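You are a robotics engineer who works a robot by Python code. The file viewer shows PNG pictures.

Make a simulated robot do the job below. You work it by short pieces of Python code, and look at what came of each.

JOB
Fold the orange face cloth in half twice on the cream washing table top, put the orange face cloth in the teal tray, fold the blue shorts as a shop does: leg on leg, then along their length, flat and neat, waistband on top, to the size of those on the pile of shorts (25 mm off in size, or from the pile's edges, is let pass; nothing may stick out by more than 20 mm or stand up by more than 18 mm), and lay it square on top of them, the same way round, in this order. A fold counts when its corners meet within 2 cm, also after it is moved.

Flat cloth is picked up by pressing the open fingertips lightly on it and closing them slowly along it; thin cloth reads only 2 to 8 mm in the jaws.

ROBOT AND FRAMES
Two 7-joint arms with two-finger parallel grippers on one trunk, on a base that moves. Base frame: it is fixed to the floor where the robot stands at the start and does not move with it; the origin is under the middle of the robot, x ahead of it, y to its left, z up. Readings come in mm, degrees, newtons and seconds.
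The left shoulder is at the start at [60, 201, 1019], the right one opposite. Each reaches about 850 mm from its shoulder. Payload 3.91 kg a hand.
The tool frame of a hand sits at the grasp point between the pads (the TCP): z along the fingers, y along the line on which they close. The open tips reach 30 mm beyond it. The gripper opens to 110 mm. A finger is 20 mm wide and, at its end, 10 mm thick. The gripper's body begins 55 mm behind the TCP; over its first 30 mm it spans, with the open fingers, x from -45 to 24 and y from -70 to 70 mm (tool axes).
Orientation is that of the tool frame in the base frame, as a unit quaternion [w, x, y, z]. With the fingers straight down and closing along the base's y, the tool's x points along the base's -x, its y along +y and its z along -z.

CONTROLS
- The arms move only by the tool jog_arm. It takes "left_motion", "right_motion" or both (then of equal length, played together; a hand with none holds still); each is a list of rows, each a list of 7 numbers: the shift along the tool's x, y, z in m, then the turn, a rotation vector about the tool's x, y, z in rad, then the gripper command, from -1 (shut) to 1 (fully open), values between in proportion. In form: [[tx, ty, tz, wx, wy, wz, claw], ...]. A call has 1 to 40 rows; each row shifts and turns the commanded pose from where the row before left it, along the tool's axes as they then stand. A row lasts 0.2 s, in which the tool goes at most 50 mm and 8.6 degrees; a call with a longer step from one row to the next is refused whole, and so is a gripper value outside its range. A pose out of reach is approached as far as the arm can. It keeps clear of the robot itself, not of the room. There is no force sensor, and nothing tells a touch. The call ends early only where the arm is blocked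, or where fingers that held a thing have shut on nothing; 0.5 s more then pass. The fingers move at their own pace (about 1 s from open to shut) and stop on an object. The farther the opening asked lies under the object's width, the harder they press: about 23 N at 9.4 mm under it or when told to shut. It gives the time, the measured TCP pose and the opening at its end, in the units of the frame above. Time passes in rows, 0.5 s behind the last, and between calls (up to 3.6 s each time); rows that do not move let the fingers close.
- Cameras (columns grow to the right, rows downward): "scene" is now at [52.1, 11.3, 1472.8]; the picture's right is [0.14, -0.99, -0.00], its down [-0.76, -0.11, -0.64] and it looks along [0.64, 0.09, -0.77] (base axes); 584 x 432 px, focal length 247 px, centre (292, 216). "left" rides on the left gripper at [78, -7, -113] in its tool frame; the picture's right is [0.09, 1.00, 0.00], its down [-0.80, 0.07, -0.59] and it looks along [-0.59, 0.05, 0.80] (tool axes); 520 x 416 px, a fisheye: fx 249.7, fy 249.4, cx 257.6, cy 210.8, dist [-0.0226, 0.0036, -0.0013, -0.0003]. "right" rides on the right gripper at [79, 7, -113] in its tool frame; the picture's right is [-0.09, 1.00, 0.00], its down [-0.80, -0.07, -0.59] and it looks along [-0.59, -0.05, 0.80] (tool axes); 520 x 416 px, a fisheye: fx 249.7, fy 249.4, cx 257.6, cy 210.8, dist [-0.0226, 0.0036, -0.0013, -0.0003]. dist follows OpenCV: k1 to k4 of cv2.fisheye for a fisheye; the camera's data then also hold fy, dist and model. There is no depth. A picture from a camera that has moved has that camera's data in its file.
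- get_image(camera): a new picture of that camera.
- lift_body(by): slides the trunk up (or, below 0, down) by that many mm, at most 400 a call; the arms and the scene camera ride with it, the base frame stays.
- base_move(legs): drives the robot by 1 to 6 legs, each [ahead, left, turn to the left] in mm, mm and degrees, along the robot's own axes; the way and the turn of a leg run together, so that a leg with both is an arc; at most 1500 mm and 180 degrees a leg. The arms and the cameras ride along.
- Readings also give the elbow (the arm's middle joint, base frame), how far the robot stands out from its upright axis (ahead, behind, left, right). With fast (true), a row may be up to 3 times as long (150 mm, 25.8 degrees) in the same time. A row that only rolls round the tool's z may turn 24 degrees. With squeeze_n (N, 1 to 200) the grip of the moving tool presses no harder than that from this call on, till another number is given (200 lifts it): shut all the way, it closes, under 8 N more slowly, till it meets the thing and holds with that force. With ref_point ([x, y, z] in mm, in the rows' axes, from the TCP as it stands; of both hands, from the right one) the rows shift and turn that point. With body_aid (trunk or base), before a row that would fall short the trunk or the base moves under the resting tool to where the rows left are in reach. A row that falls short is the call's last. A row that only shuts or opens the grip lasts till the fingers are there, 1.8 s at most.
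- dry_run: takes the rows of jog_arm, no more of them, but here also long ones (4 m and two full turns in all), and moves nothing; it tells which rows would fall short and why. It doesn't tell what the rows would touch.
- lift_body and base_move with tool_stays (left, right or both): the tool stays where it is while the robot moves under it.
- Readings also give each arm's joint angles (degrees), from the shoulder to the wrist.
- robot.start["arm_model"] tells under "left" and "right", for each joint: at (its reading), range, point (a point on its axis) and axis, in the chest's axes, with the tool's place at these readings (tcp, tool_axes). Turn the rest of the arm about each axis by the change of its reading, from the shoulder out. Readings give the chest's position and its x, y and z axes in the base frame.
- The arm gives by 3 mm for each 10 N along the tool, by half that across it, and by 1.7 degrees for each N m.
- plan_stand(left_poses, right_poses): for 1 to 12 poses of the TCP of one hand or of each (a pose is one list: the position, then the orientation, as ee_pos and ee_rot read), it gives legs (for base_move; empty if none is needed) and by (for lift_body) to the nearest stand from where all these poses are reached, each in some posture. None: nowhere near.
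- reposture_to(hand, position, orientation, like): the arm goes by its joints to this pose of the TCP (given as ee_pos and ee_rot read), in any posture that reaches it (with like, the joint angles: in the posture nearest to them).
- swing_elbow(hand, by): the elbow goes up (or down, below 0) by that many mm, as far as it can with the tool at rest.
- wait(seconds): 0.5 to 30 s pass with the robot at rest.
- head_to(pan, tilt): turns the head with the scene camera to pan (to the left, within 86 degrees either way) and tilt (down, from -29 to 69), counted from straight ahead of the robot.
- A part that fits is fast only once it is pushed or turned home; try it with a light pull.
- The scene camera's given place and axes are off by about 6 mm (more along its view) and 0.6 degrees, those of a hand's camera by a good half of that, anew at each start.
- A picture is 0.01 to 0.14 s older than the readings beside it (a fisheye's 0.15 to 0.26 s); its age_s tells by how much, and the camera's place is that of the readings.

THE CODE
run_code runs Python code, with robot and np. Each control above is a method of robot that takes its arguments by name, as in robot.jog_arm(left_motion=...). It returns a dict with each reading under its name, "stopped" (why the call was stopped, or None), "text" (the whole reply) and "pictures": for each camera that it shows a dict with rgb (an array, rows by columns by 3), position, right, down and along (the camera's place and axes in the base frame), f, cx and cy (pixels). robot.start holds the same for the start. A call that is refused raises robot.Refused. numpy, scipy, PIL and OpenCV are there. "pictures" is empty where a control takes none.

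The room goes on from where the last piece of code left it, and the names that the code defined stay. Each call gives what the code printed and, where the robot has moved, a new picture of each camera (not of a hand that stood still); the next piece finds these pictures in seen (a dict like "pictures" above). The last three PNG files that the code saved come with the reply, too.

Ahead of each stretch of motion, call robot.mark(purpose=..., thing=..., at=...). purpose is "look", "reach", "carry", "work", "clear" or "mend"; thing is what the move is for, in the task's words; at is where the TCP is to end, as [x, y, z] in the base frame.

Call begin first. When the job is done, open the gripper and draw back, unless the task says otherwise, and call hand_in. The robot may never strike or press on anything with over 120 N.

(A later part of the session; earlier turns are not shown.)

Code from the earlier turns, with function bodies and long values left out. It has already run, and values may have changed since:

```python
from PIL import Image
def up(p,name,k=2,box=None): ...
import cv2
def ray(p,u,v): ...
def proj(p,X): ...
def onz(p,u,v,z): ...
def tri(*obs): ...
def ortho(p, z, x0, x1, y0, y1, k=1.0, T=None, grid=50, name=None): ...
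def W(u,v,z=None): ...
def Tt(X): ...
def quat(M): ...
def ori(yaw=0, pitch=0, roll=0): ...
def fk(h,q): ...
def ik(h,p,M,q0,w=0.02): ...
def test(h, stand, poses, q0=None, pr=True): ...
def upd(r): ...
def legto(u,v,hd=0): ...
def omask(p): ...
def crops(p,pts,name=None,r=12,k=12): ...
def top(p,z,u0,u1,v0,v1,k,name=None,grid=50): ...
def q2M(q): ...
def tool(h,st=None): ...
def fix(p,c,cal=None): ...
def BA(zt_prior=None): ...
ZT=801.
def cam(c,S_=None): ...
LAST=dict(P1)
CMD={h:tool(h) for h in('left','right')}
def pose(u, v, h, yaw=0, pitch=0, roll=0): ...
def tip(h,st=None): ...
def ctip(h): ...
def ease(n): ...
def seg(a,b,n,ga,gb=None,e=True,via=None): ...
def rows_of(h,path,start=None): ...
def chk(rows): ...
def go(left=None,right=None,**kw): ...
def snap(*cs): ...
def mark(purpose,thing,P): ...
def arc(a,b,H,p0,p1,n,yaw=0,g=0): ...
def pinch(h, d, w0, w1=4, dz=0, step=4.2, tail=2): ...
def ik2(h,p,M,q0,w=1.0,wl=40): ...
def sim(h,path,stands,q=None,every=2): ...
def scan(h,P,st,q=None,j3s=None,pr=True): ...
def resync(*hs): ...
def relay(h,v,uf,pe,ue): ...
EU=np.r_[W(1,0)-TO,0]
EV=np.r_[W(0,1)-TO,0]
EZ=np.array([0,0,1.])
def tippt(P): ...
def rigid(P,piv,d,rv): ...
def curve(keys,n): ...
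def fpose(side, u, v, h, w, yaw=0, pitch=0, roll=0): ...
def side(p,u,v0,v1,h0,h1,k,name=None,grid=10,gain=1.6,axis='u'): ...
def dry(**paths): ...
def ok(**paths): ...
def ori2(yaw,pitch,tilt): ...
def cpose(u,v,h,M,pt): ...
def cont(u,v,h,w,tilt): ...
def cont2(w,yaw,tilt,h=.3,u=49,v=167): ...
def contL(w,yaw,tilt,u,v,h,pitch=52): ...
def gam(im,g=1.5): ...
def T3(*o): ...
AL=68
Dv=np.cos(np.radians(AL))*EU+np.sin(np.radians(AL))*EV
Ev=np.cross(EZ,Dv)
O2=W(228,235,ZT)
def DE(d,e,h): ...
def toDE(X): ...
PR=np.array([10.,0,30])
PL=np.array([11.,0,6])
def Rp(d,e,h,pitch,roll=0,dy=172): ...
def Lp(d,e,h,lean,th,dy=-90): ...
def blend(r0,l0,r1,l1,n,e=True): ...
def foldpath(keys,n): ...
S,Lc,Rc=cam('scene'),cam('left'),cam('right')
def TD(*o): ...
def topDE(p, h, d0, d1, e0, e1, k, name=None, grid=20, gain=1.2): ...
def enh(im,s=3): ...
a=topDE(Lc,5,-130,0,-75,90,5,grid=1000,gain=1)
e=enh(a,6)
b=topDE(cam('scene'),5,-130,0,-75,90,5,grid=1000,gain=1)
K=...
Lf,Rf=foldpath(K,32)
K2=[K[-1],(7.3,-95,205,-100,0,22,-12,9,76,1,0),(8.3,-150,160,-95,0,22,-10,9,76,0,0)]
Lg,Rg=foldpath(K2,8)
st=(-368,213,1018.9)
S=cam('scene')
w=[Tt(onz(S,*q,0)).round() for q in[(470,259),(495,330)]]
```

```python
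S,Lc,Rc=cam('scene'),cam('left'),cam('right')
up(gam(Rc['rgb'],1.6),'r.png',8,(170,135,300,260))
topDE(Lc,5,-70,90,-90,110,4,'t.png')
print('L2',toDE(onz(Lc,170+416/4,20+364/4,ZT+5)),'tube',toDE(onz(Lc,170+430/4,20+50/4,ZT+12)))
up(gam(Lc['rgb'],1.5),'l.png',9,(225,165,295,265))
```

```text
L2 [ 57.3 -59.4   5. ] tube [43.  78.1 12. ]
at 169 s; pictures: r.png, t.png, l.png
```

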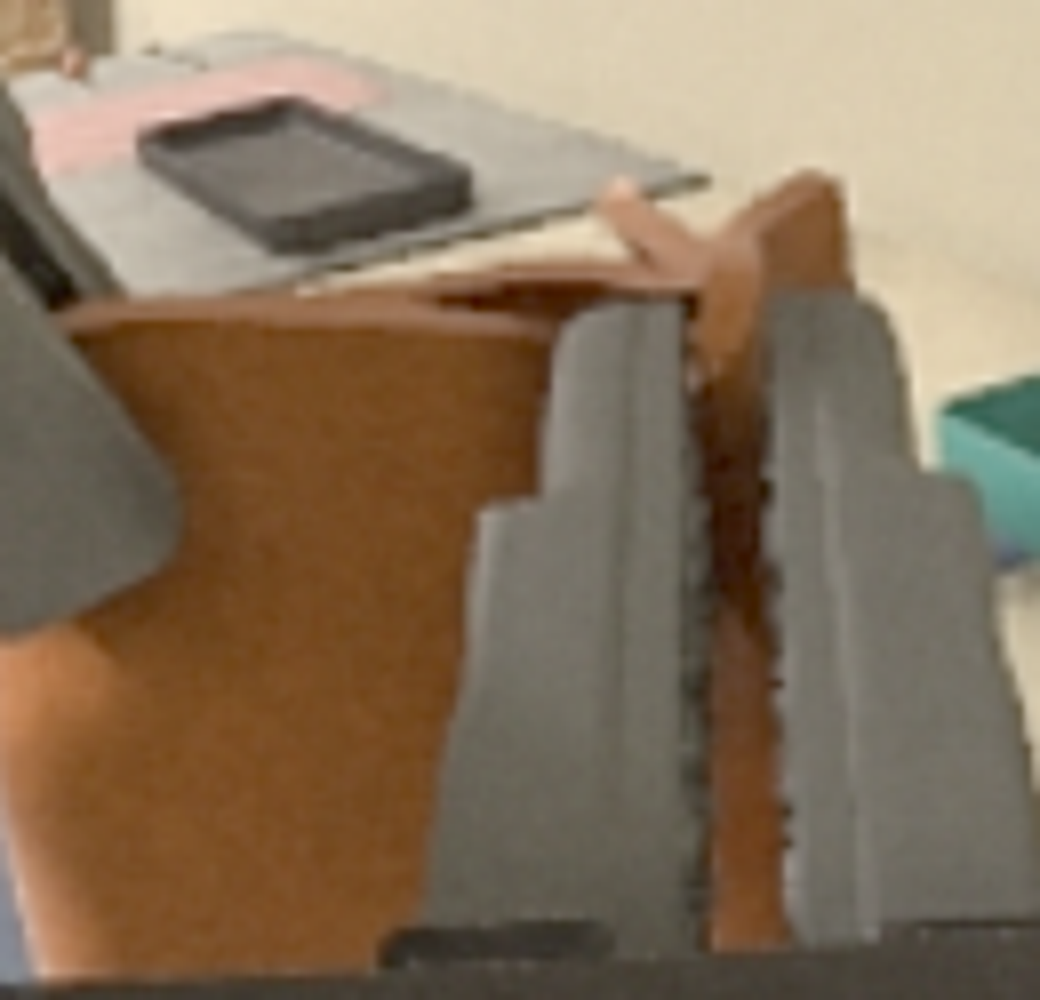

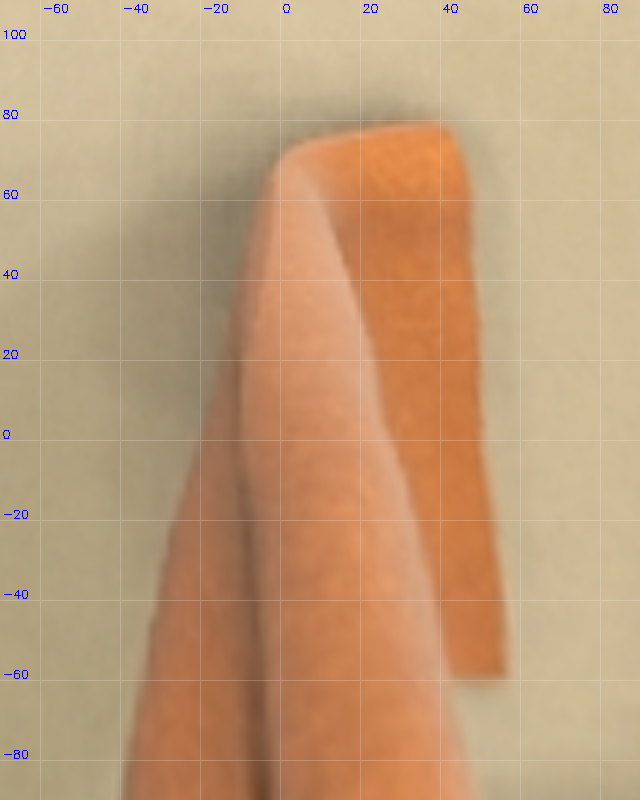

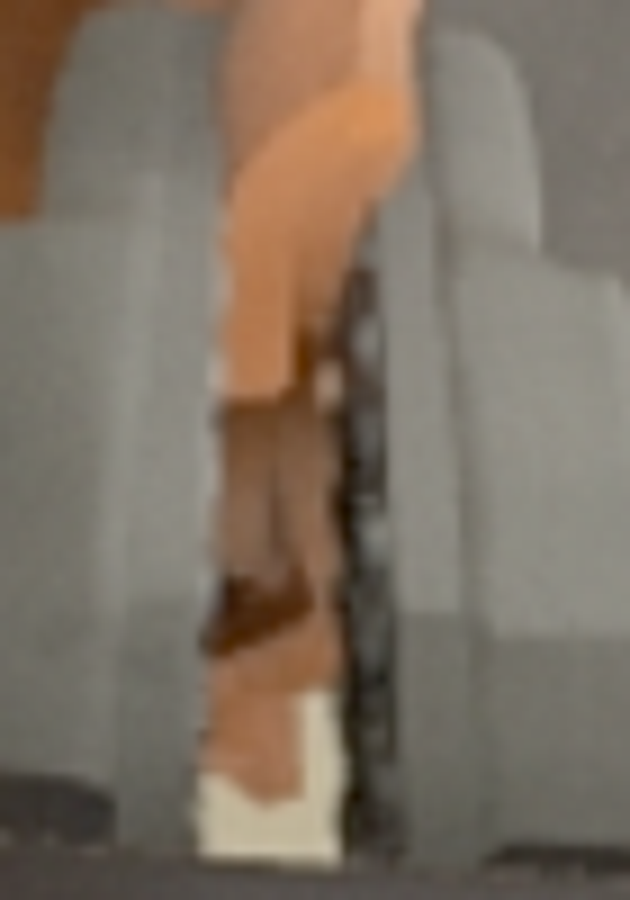

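```python
def foldpath(keys,n):
    Ll=[];Rr=[]
    for d,h,pr,ro,lean,th,dd,ee,dh,e0,dy in curve(keys,n):
        Rr.append((*Rp(d,e0,h,pr,ro,dy),0));Ll.append((*Lp(d+dd,e0+ee,h+dh,lean,th),0))
    return Ll,Rr
K=[(0,-30,248,-100,0,22,-12,9,76,1,0,172),(1,-50,254,-100,0,22,-10,11,75,0,4,190),(2,-80,252,-100,0,22,-6,12,75,0,6,198),(3,-108,226,-98,0,22,-4,12,75,0,4,198)]
Lf,Rf=foldpath(K,11)
if ok(left=Lf,right=Rf):
    mark('work','orange face cloth',Rf[-1][0])
    go(left=Lf,right=Rf)
    snap();S,Lc,Rc=cam('scene'),cam('left'),cam('right')
    up(gam(Rc['rgb'],1.6),'r.png',8,(170,135,300,260))
    a=topDE(Lc,5,-130,50,-90,110,4);Image.fromarray(np.hstack([a,enh(topDE(Lc,5,-130,50,-90,110,4,grid=1000,gain=1),5)])).save('t.png')
    up(gam(LAST['left']['rgb'],1.1),'l.png',4,(170,20,400,230))
```

```text
every row is in reach
left t 172.5 tip [137.4 168.6 204.7] cmd [137.1 169.6 204.4] rot err 0.2 w 7.2 q [ -82.   66.  -85.   88. -128.  -64.  153.] chest z 1018.5
right t 172.5 tip [184.  137.7 207.1] cmd [183.9 137.8 206.7] rot err 0.3 w 5.0 q [  44.   63.   54.   83. -144.  -62. -117.] chest z 1018.5
at 173 s; pictures: scene, right, left, r.png, t.png, l.png
```

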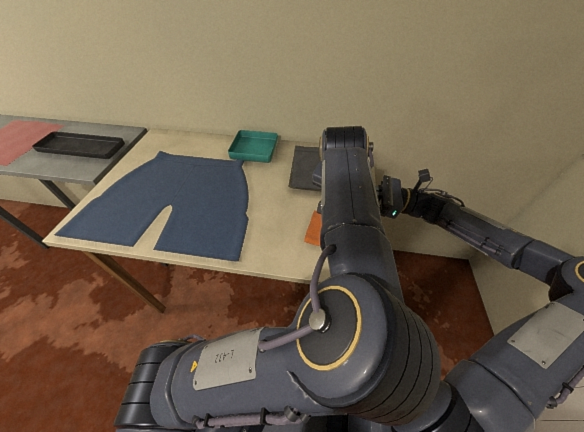

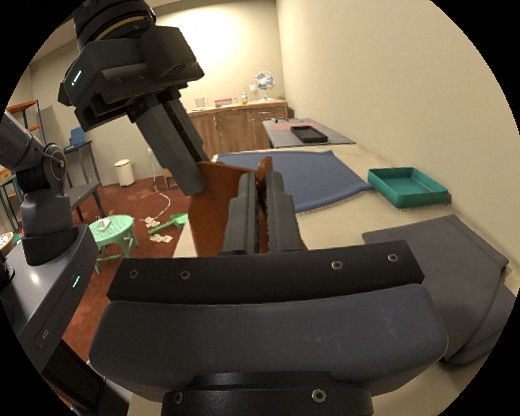

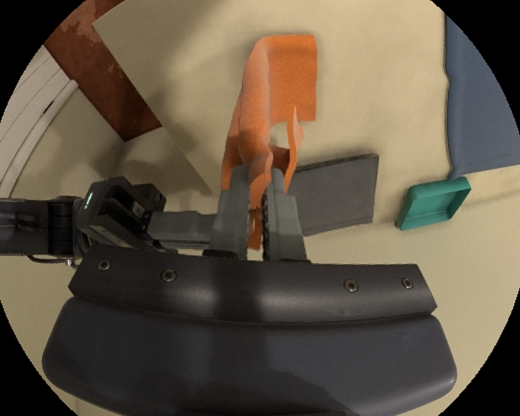

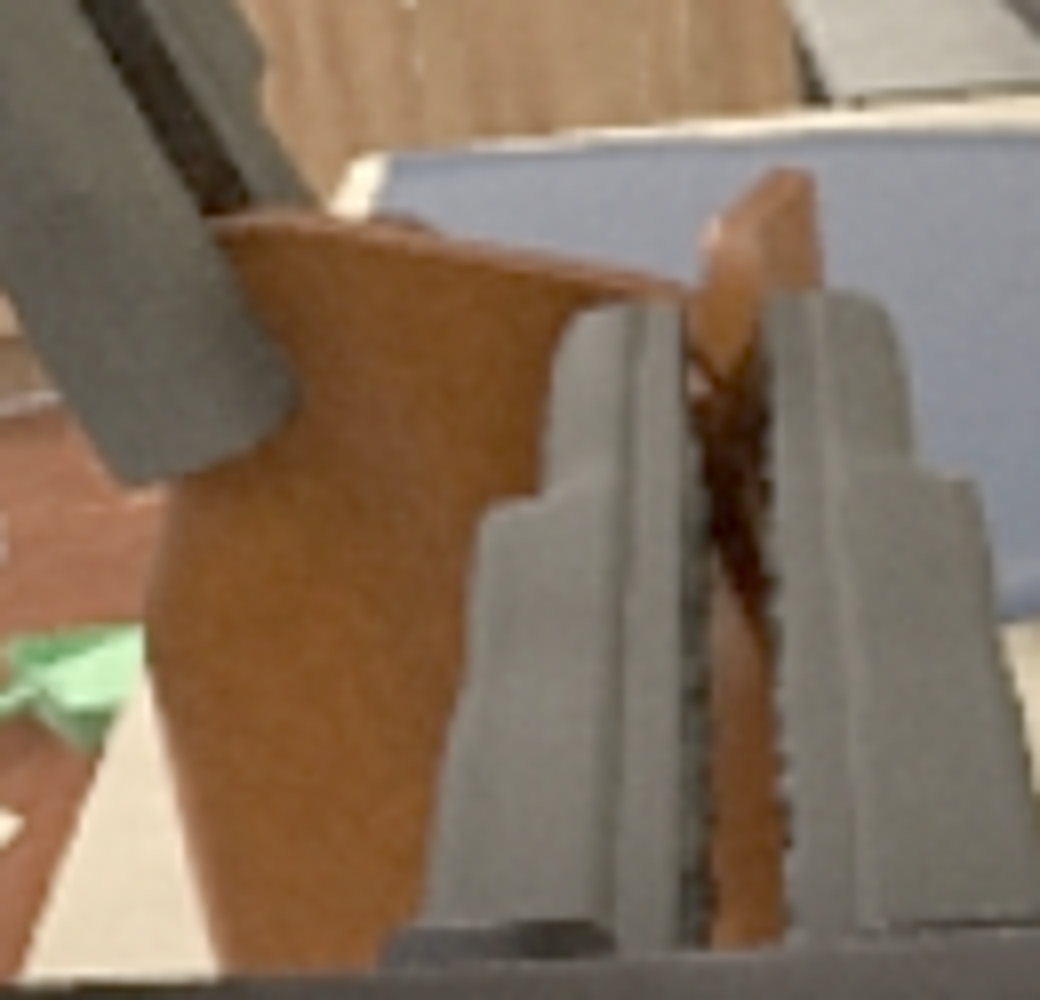

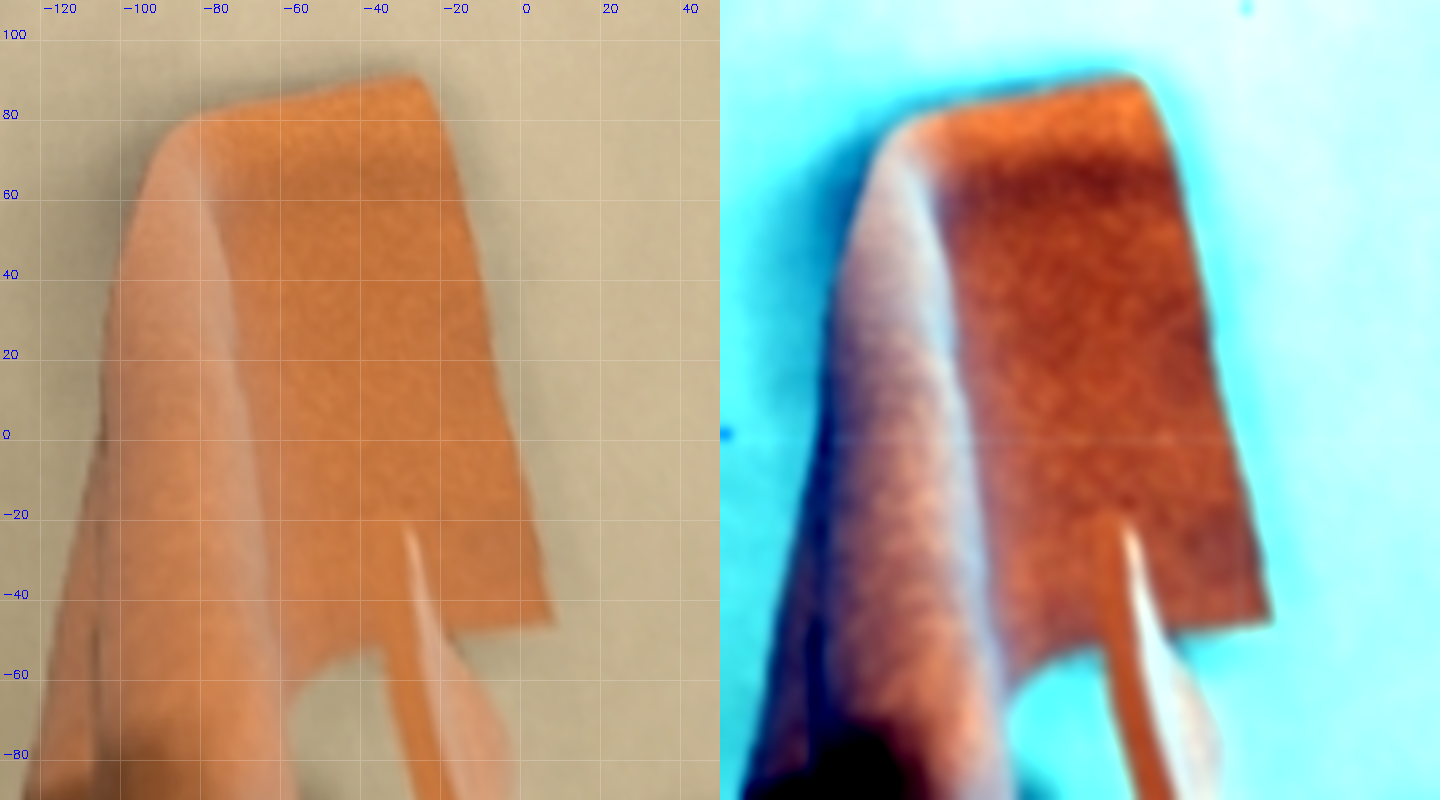

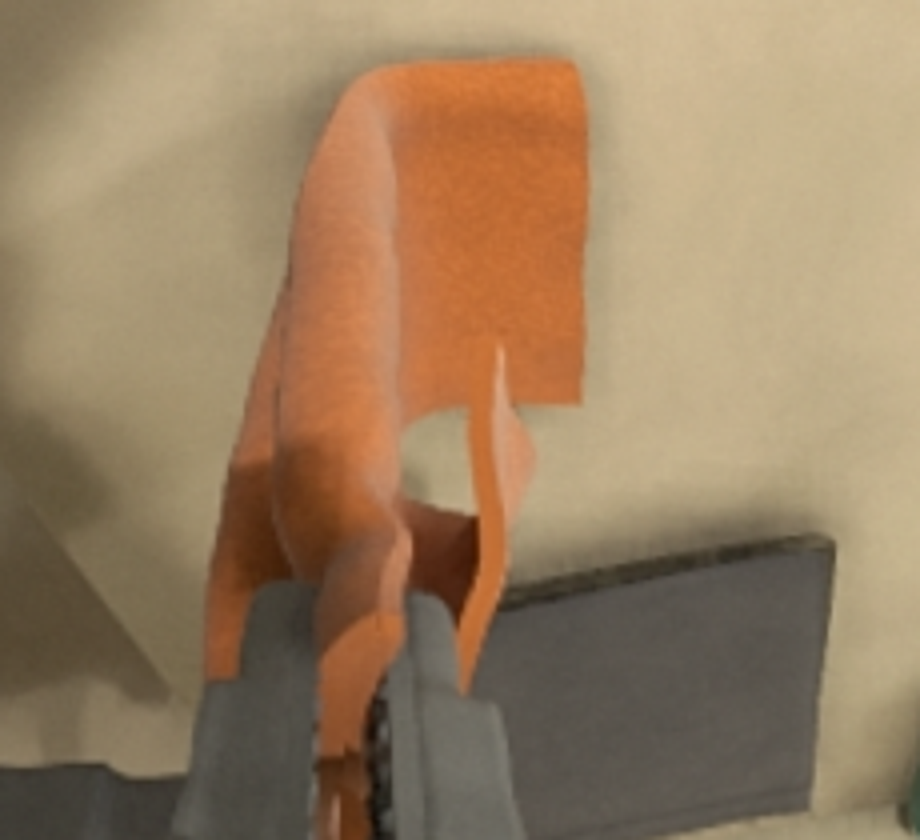

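```python
def setDE(al,u,v):
    global AL,Dv,Ev,O2
    AL=al;Dv=np.cos(np.radians(AL))*EU+np.sin(np.radians(AL))*EV;Ev=np.cross(EZ,Dv);O2=W(u,v,ZT)
r0,l0=CMD['right'],CMD['left']
setDE(90,188,255)
print(toDE(r0[0]+r0[1]@PR),toDE(l0[0]+l0[1]@PL))
def foldpath(keys,n):
    Ll=[];Rr=[]
    for d,h,pr,ro,lean,th,dd,ee,dh,e0,dy,dl in curve(keys,n):
        Rr.append((*Rp(d,e0,h,pr,ro,dy),0));Ll.append((*Lp(d+dd,e0+ee,h+dh,lean,th,dl),0))
    return Ll,Rr
a=toDE(r0[0]+r0[1]@PR);b=toDE(l0[0]+l0[1]@PL)
K=[(0,a[0],a[2],-98,0,22,-4,b[0]-a[0],b[1]-a[1],0,a[1],176,-112),(1,-55,285,-90,0,22,0,28,71,0,2,172,-110),(2,-10,320,-82,0,22,0,12,75,0,0,168,-108),(2.6,0,318,-80,0,22,0,10,75,0,0,168,-108)]
Lf,Rf=foldpath(K,12)
K2=[K[-1],(3.6,-15,275,-78,0,22,-5,10,75,0,0,168,-108),(5,-120,170,-75,0,22,-12,8,75,0,0,168,-112),(6.3,-220,80,-75,0,22,-20,6,75,0,0,168,-116),(7.3,-272,24,-75,0,22,-28,3,75,3,0,168,-120)]
Lg,Rg=foldpath(K2,22)
print(chk(rows_of('left',Lf+Lg)),chk(rows_of('right',Rf+Rg)))
dry(left=Lf+Lg,right=Rf+Rg)
q=sim('left',(Lf+Lg),[st]*40,every=4)
```

```text
[-118.6    4.2  226. ] [-79.4  69.2 226. ]
(34, np.float64(26.6), np.float64(2.1)) (34, np.float64(25.9), np.float64(2.3))
left hand would fall short: row 30, 31, 32 (row 30: the arm would meet the other arm; short by 17.0 mm and 1.0 degrees; another posture of the arm reaches the last pose; with body_aid the robot looks for a place from which the rows are in reach)
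right hand would fall short: row 31 (row 31: the arm would meet the other arm; short by 10.0 mm and 0.0 degrees; another posture of the arm reaches the last pose; with body_aid the robot looks for a place from which the rows are in reach)
left 0 e 0.0 [ -80.   72.  -96.   87. -118.  -73.  147.] el [112. -62. 205.]
left 4 e 0.0 [ -77.   72. -108.   86. -113.  -85.  142.] el [130. -59. 204.]
left 8 e 0.0 [ -76.   68. -110.   83. -117.  -87.  143.] el [133. -42. 222.]
left 12 e 0.0 [ -76.   69. -110.   85. -117.  -86.  141.] el [133. -44. 220.]
left 16 e 0.0 [ -78.   76. -109.   90. -114.  -82.  140.] el [126. -73. 186.]
left 20 e 0.0 [ -81.   88. -105.   90. -107.  -78.  144.] el [ 108. -109.  125.]
left 24 e 0.0 [ -85.   97.  -99.   85. -105.  -72.  153.] el [  90. -127.   76.]
left 28 e 0.1 [ -85.  104.  -94.   73. -108.  -68.  164.] el [  85. -134.   34.]
left 32 e 3.8 [ -83.  117. -105.   62. -100.  -72.  171.] el [  95. -132.  -41.]
left 33 e 10.9 [ -83.  117. -103.   60. -103.  -70.  171.] el [  93. -132.  -41.]
at 173 s; pictures: scene
```

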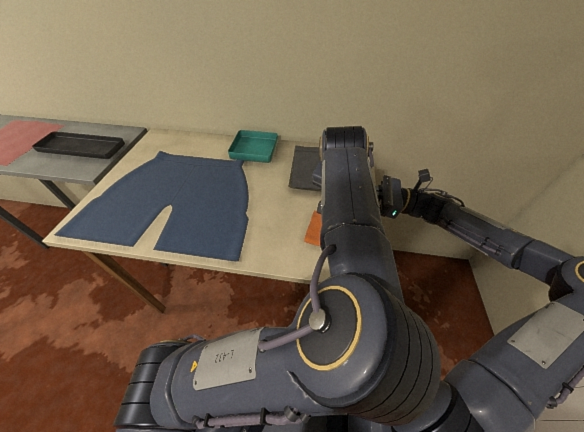

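```python
for th,dl in((0,-115),(10,-118)):
    K2=[K[-1],(3.6,-15,275,-78,0,22,0,10,75,0,0,168,-108),(5,-120,170,-75,0,22,0,8,75,0,0,168,-110),(6.3,-215,85,-75,0,22,th*.6,6,75,0,0,168,dl+2),(7.3,-270,30,-75,0,22,th,3,75,3,0,168,dl)]
    Lg,Rg=foldpath(K2,22)
    dry(left=Lf+Lg,right=Rf+Rg)
    q=sim('left',(Lf+Lg),[st]*40,every=11)
```

```text
every row is in reach
left 0 e 0.0 [ -80.   72.  -96.   87. -118.  -73.  147.] el [112. -62. 205.]
left 11 e 0.0 [ -76.   68. -110.   84. -118.  -87.  141.] el [134. -39. 225.]
left 22 e 0.0 [ -81.   89. -100.   90. -100.  -77.  147.] el [ 113. -109.  123.]
left 33 e 0.2 [-80. 101. -82.  69. -98. -61. 166.] el [ 117. -127.   54.]
every row is in reach
left 0 e 0.0 [ -80.   72.  -96.   87. -118.  -73.  147.] el [112. -62. 205.]
left 11 e 0.0 [ -76.   68. -110.   84. -118.  -87.  141.] el [134. -39. 225.]
left 22 e 0.0 [ -81.   89. -100.   90. -100.  -77.  147.] el [ 113. -109.  123.]
left 33 e 0.1 [-76.  93. -73.  73. -94. -58. 156.] el [ 139. -113.   94.]
at 173 s; pictures: scene
```

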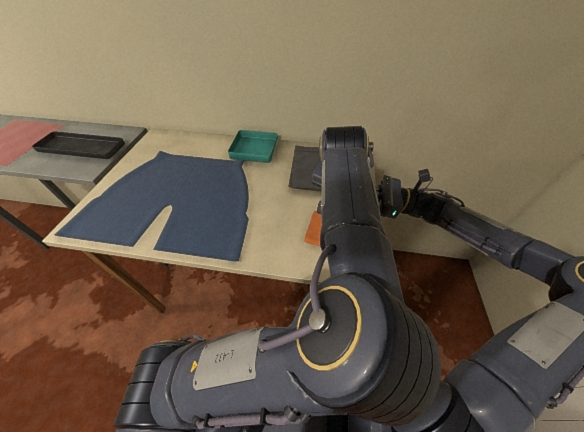

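```python
mark('mend','orange face cloth',Rf[-1][0])
go(left=Lf,right=Rf)
snap();S,Lc,Rc=cam('scene'),cam('left'),cam('right')
up(gam(Lc['rgb'],1.1),'l.png',4,(170,0,400,260));up(gam(S['rgb'],1.3),'s.png',4,(200,100,440,300))
print(toDE(Lc['position']))
```

```text
left t 175.6 tip [130.6 258.6 296.6] cmd [131.3 259.1 296.3] rot err 0.2 w 7.2 q [ -80.   53.  -94.   85. -136.  -74.  151.] chest z 1018.5
right t 175.6 tip [186.9 253.9 299.6] cmd [187.6 253.3 298.8] rot err 0.3 w 5.0 q [  25.   42.   50.   89. -142.  -38.  -98.] chest z 1018.5
[ 34.4 172.8 394.7]
at 176 s; pictures: scene, right, left, l.png, s.png
```

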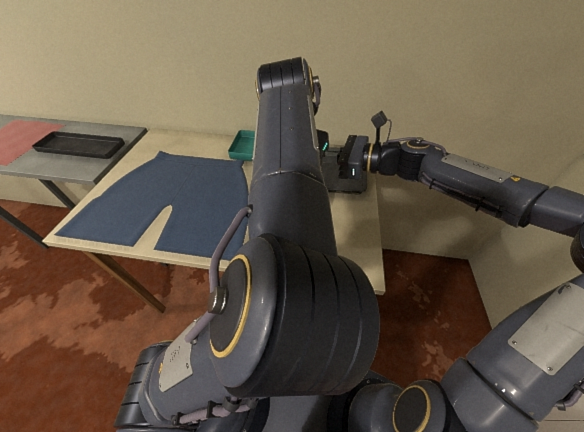

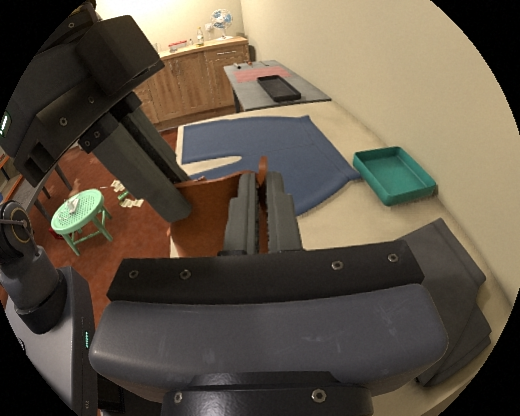

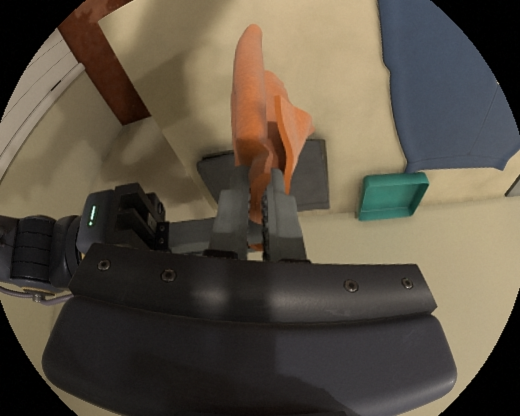

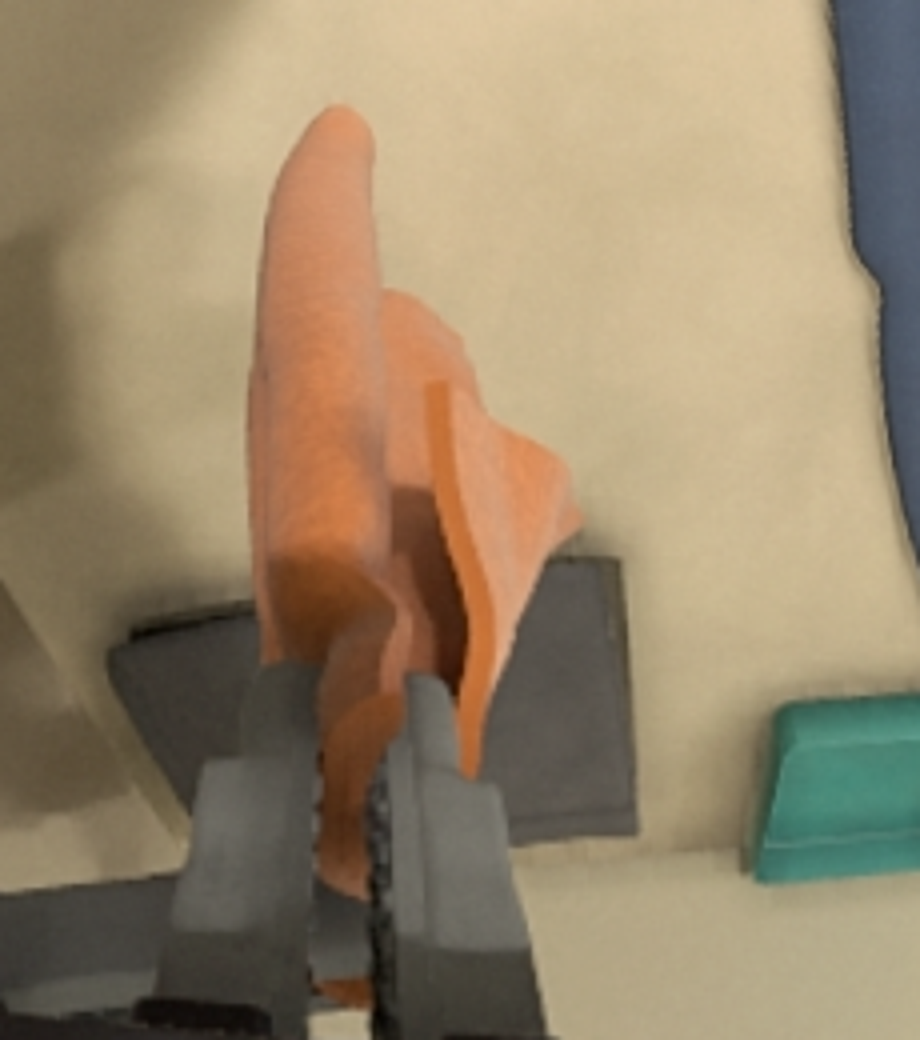

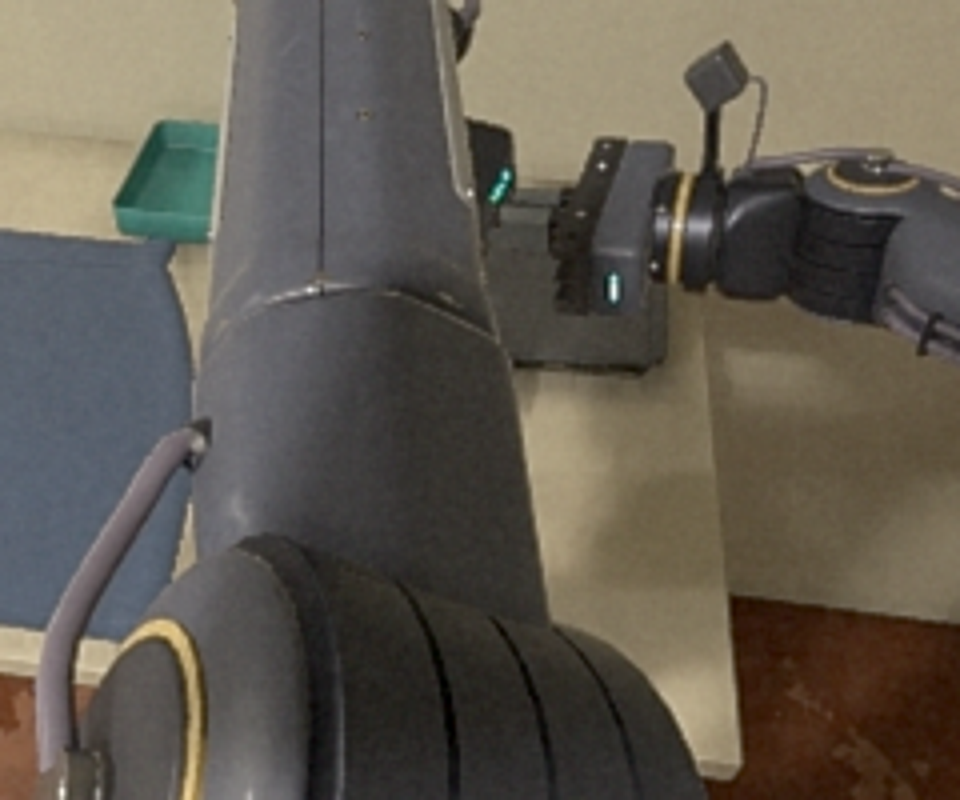

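```python
for nm,q in(('L2',(268.7,72.5)),('L3',(279,95.5)),('tube',(254.5,26)),('bulge',(314,128))):
    print(nm,[toDE(onz(Lc,*q,ZT+h)) for h in(10,25,40,100,160,200,240)])
print(toDE(l0[0]),toDE(CMD['left'][0]+CMD['left'][1]@PL))
up(Lc['rgb'],'l.png',8,(225,55,325,200))
```

```text
L2 [array([ -5.1, -16. ,  10. ]), array([-3.5, -8.6, 25. ]), array([-2. , -1.3, 40. ]), array([  4.2,  28.2, 100. ]), array([ 10.3,  57.6, 160. ]), array([ 14.4,  77.2, 200. ]), array([ 18.5,  96.8, 240. ])]
L3 [array([  3.2, -65.8,  10. ]), array([  4.4, -56.5,  25. ]), array([  5.7, -47.2,  40. ]), array([ 10.5, -10. , 100. ]), array([ 15.4,  27.2, 160. ]), array([ 18.6,  52. , 200. ]), array([ 21.9,  76.8, 240. ])]
tube [array([-8.1, 71.6, 10. ]), array([-6.4, 75.6, 25. ]), array([-4.8, 79.5, 40. ]), array([  1.8,  95.3, 100. ]), array([  8.5, 111.1, 160. ]), array([ 12.9, 121.6, 200. ]), array([ 17.3, 132.1, 240. ])]
bulge [array([  58.7, -152.3,   10. ]), array([  57.7, -139.7,   25. ]), array([  56.8, -127. ,   40. ]), array([ 53. , -76.3, 100. ]), array([ 49.2, -25.6, 160. ]), array([ 46.7,   8.2, 200. ]), array([ 44.2,  42. , 240. ])]
[-83.   62.1 235.7] [ 10.  75. 318.]
at 176 s; pictures: l.png
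```

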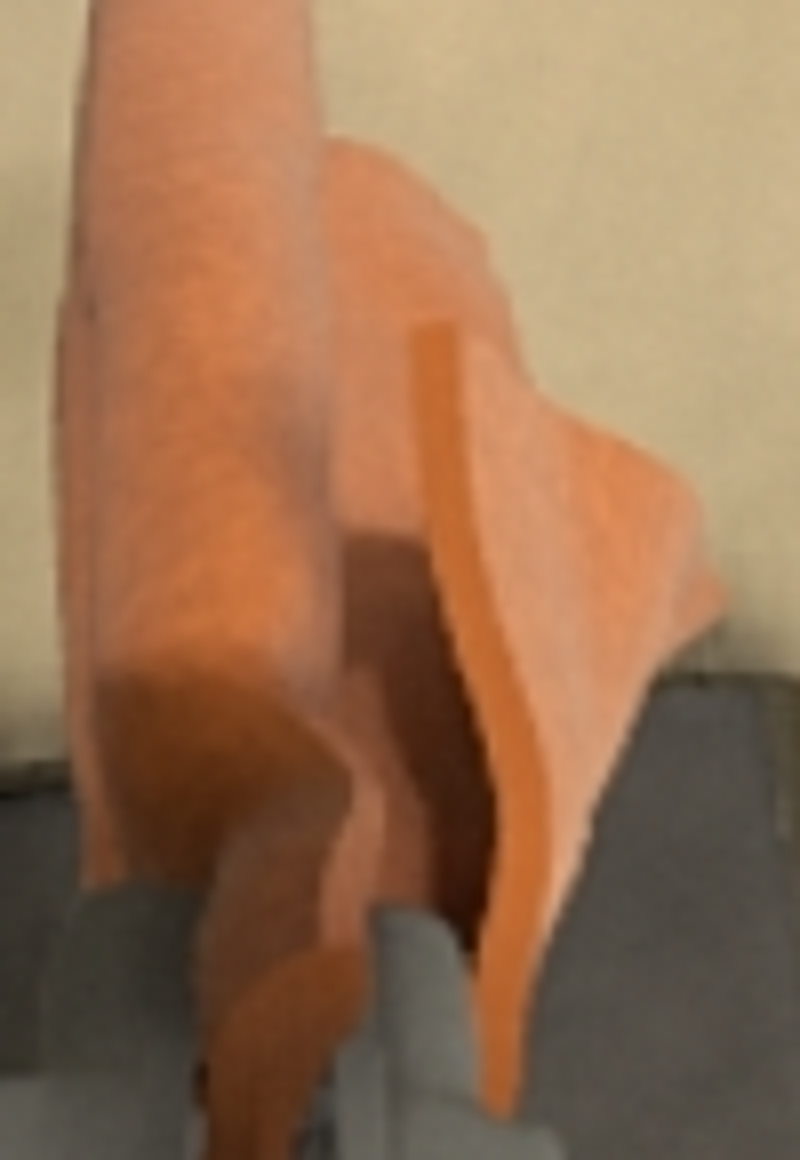

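```python
K=[(0,0,318,-80,0,22,0,10,75,0,0,168,-108),(1,12,302,-80,0,22,0,8,75,0,-50,168,-108),(1.6,10,282,-80,0,22,0,8,75,0,-52,168,-108),(2.4,-2,268,-79,0,22,0,8,75,0,-15,168,-108),(3.2,-22,258,-78,0,22,0,8,75,0,18,168,-108),(4.2,-70,218,-76,0,22,0,8,75,0,12,168,-109),(5.4,-140,150,-72,0,22,0,8,75,0,2,168,-111)]
Lf,Rf=foldpath(K,21)
if ok(left=Lf,right=Rf):
    mark('mend','orange face cloth',Rf[-1][0])
    go(left=Lf,right=Rf)
    snap();S,Lc,Rc=cam('scene'),cam('left'),cam('right')
    up(gam(Rc['rgb'],1.4),'r.png',5,(170,100,370,260))
    a=topDE(Lc,5,-170,60,-100,110,3);Image.fromarray(np.hstack([a,enh(topDE(Lc,5,-170,60,-100,110,3,grid=1000,gain=1),4)])).save('t.png')
    up(gam(LAST['left']['rgb'],1.1),'l.png',4,(170,20,420,250))
```

```text
every row is in reach
left t 183.0 tip [128.5 115.9 128.1] cmd [128.9 116.1 128.3] rot err 0.2 w 7.2 q [ -81.   72.  -76.   90. -120.  -56.  156.] chest z 1017.8
right t 183.0 tip [185.4 112.6 131.5] cmd [185.4 112.  131.5] rot err 0.2 w 5.0 q [  38.   48.   36.   90. -144.  -51. -117.] chest z 1017.8
at 184 s; pictures: scene, right, left, r.png, t.png, l.png
```

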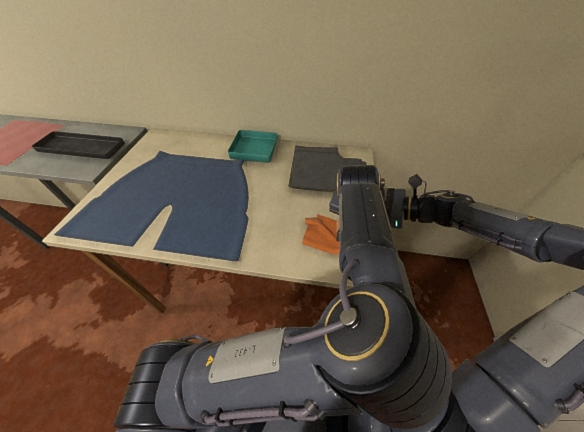

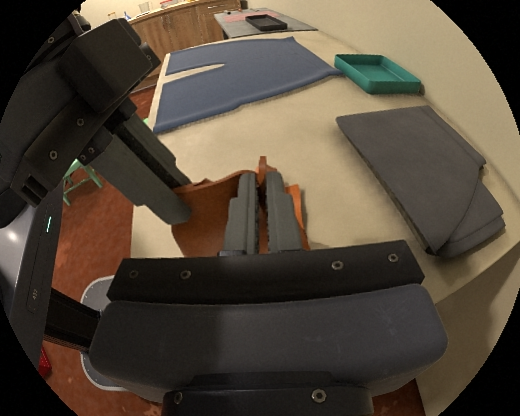

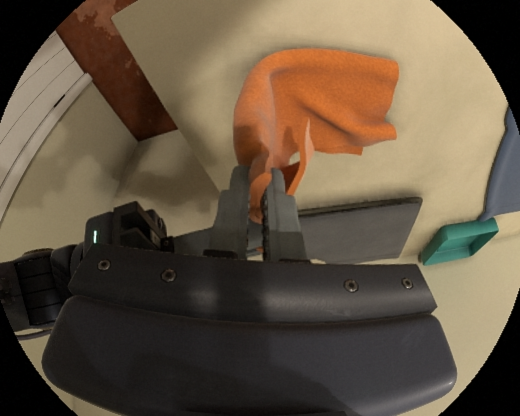

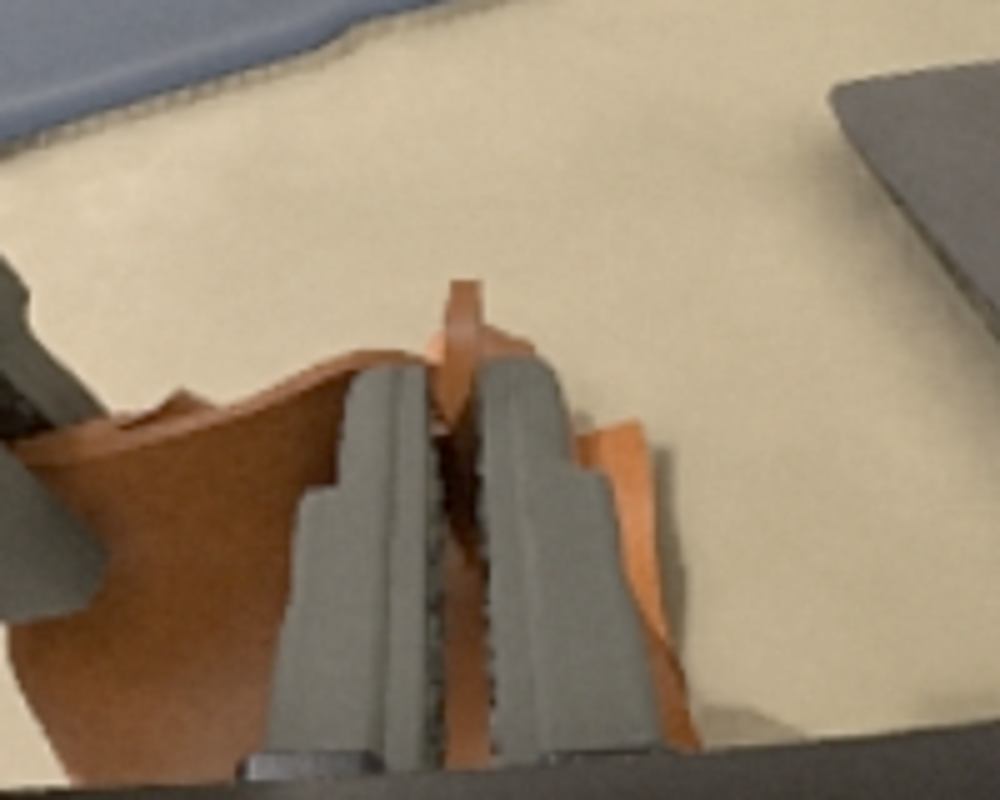

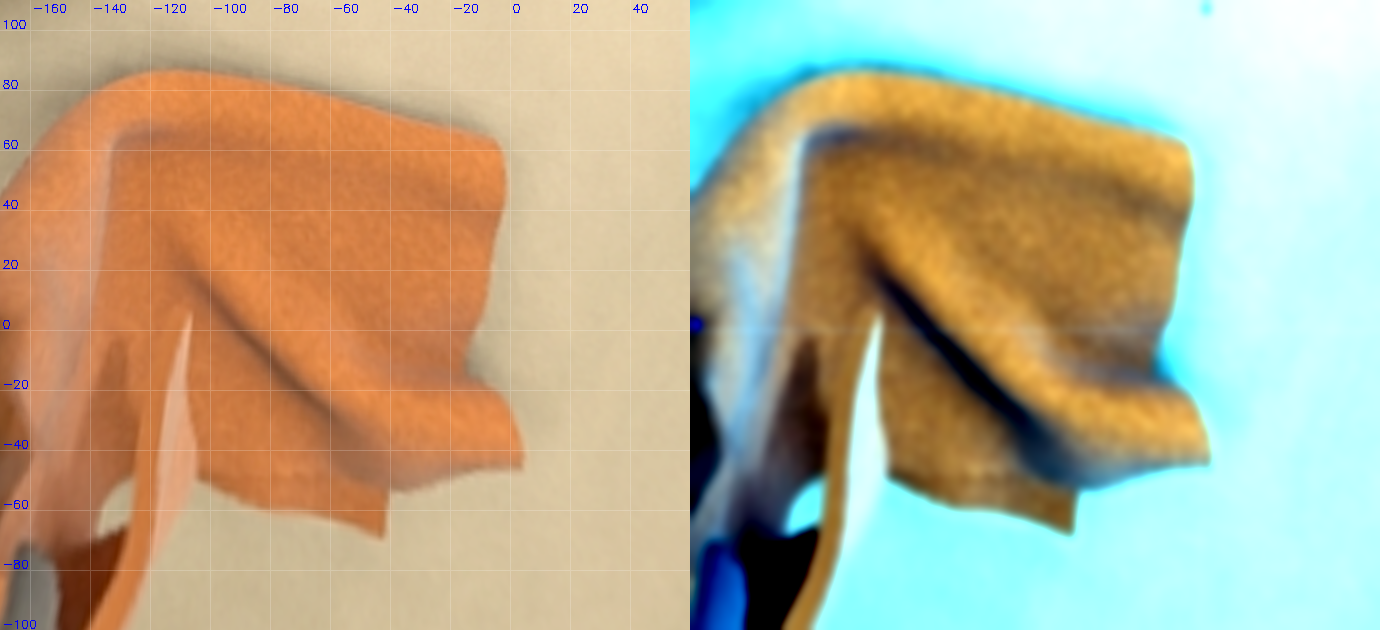

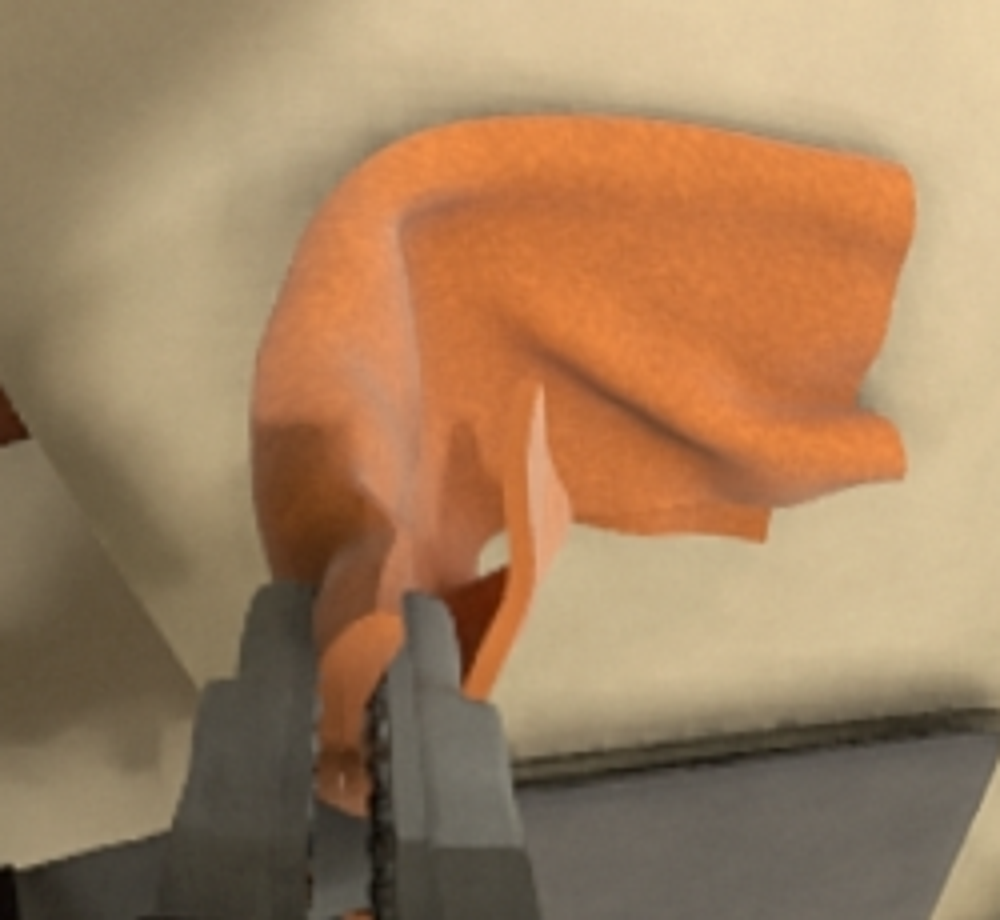

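```python
K=[K[-1],(6.4,-212,88,-72,0,22,2,15,73,0,22,160,-116),(7.4,-270,38,-75,0,20,6,17,73,4,40,156,-120),(7.8,-286,22,-78,0,20,8,16,73,8,44,156,-120)]
Lf,Rf=foldpath(K,12)
print(toDE(tippt(Lf[-1])),toDE(tippt(Rf[-1])))
if ok(left=Lf,right=Rf):
    mark('mend','orange face cloth',Rf[-1][0])
    go(left=Lf,right=Rf)
    snap();S,Lc,Rc=cam('scene'),cam('left'),cam('right')
    up(gam(Rc['rgb'],1.4),'r.png',2)
    up(gam(Lc['rgb'],1.1),'l.png',2)
```

```text
[-281.5  102.2   11.4] [-287.9   44.8   12.2]
every row is in reach
left t 186.7 tip [ 85.6 -26.7   8.8] cmd [ 85.8 -26.5   8.2] rot err 0.4 w 7.5 q [ -79.   85.  -60.   79. -108.  -49.  158.] chest z 1018.6
right t 186.7 tip [142.8 -33.    3.4] cmd [143.2 -32.9   2.9] rot err 0.1 w 5.0 q [  61.   60.   33.   90. -144.  -56. -138.] chest z 1018.6
at 187 s; pictures: scene, right, left, r.png, l.png
```

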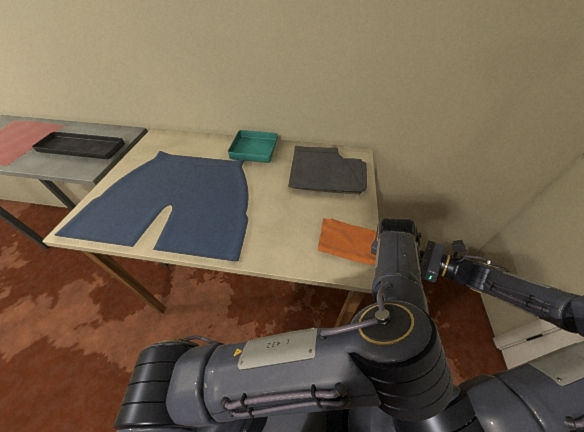

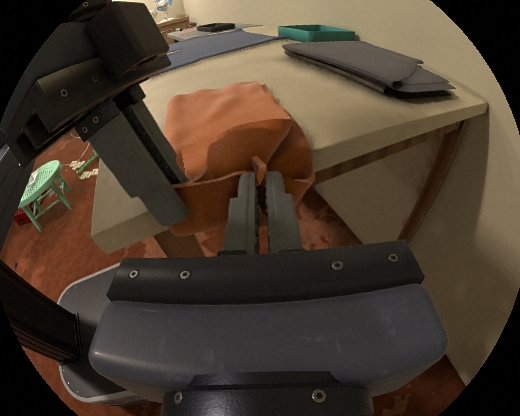

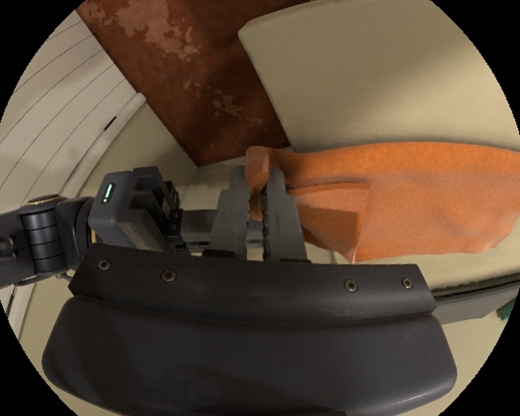

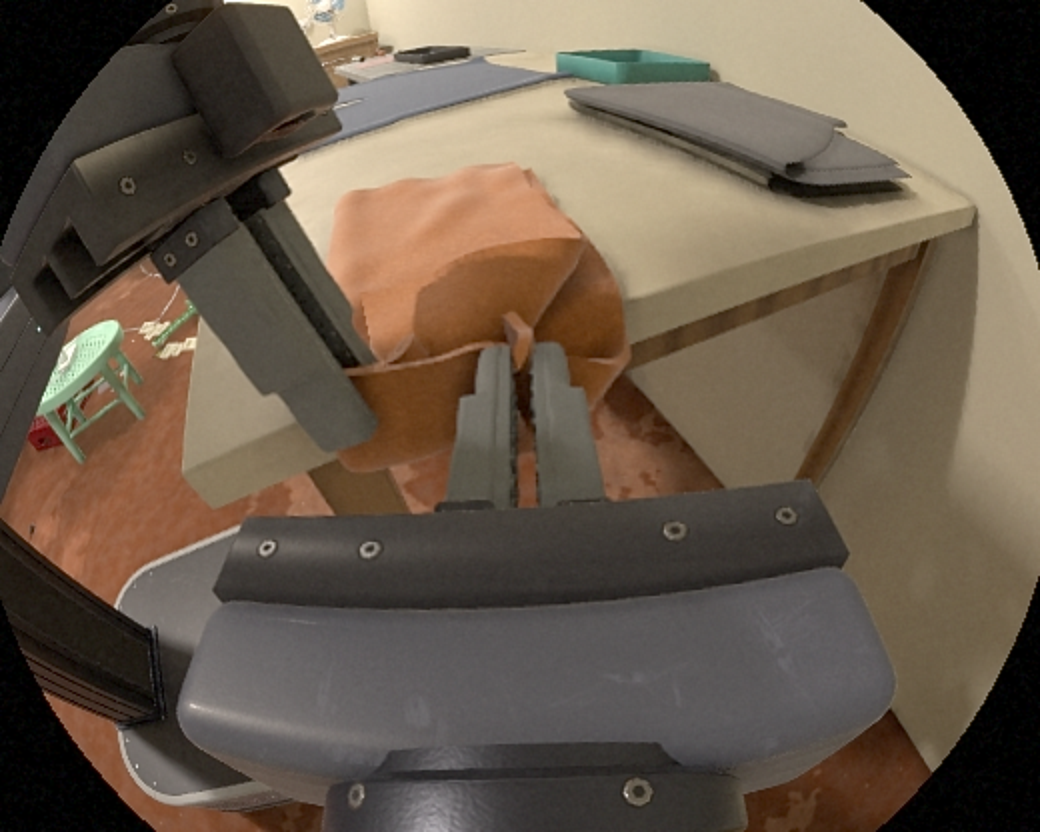

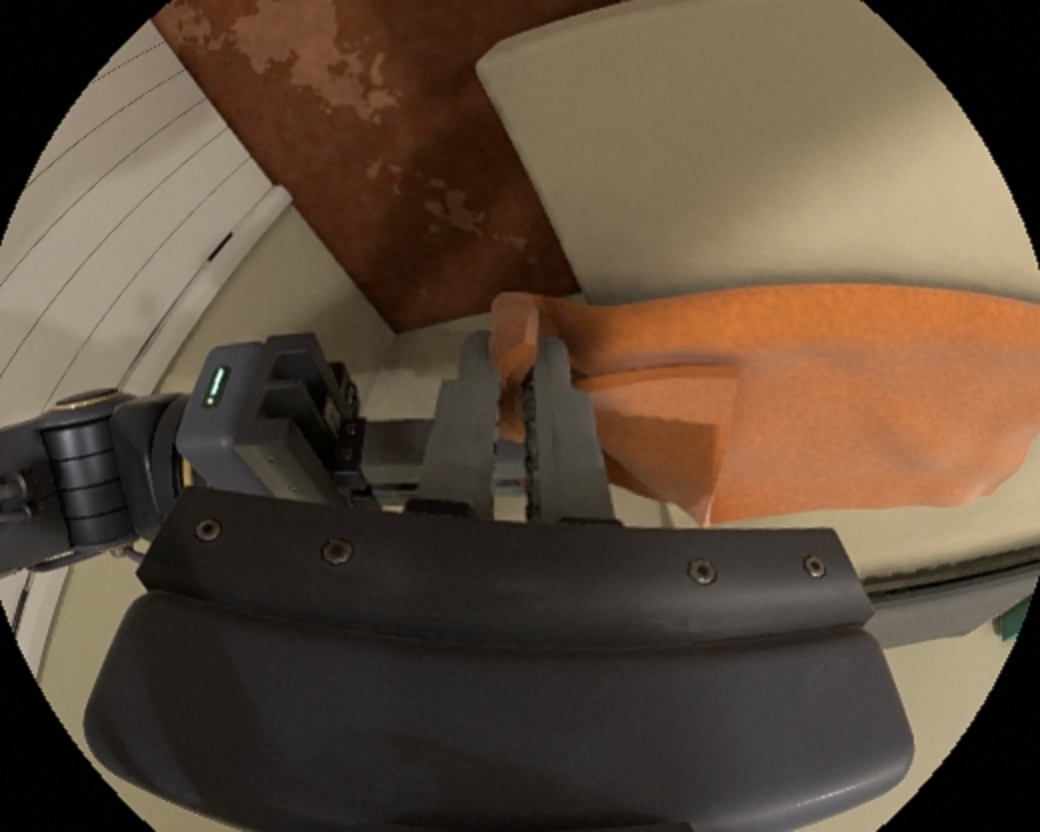

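```python
P8=dict(LAST)
Image.fromarray(np.hstack([top(c,ZT+5,20,300,-80,290,2,grid=20) for c in(S,Lc)])).save('t.png')
top(Rc,ZT+5,20,300,-80,290,3,'t2.png',grid=20)
up(gam(Rc['rgb'],1.4),'r.png',6,(150,70,330,245))
print('L3',T3((Lc,369,184),(Rc,205,147)))
```

```text
L3 (array([119.3,  40.6,   4.6]), [5.8, 5.8])
at 187 s; pictures: t.png, t2.png, r.png
```

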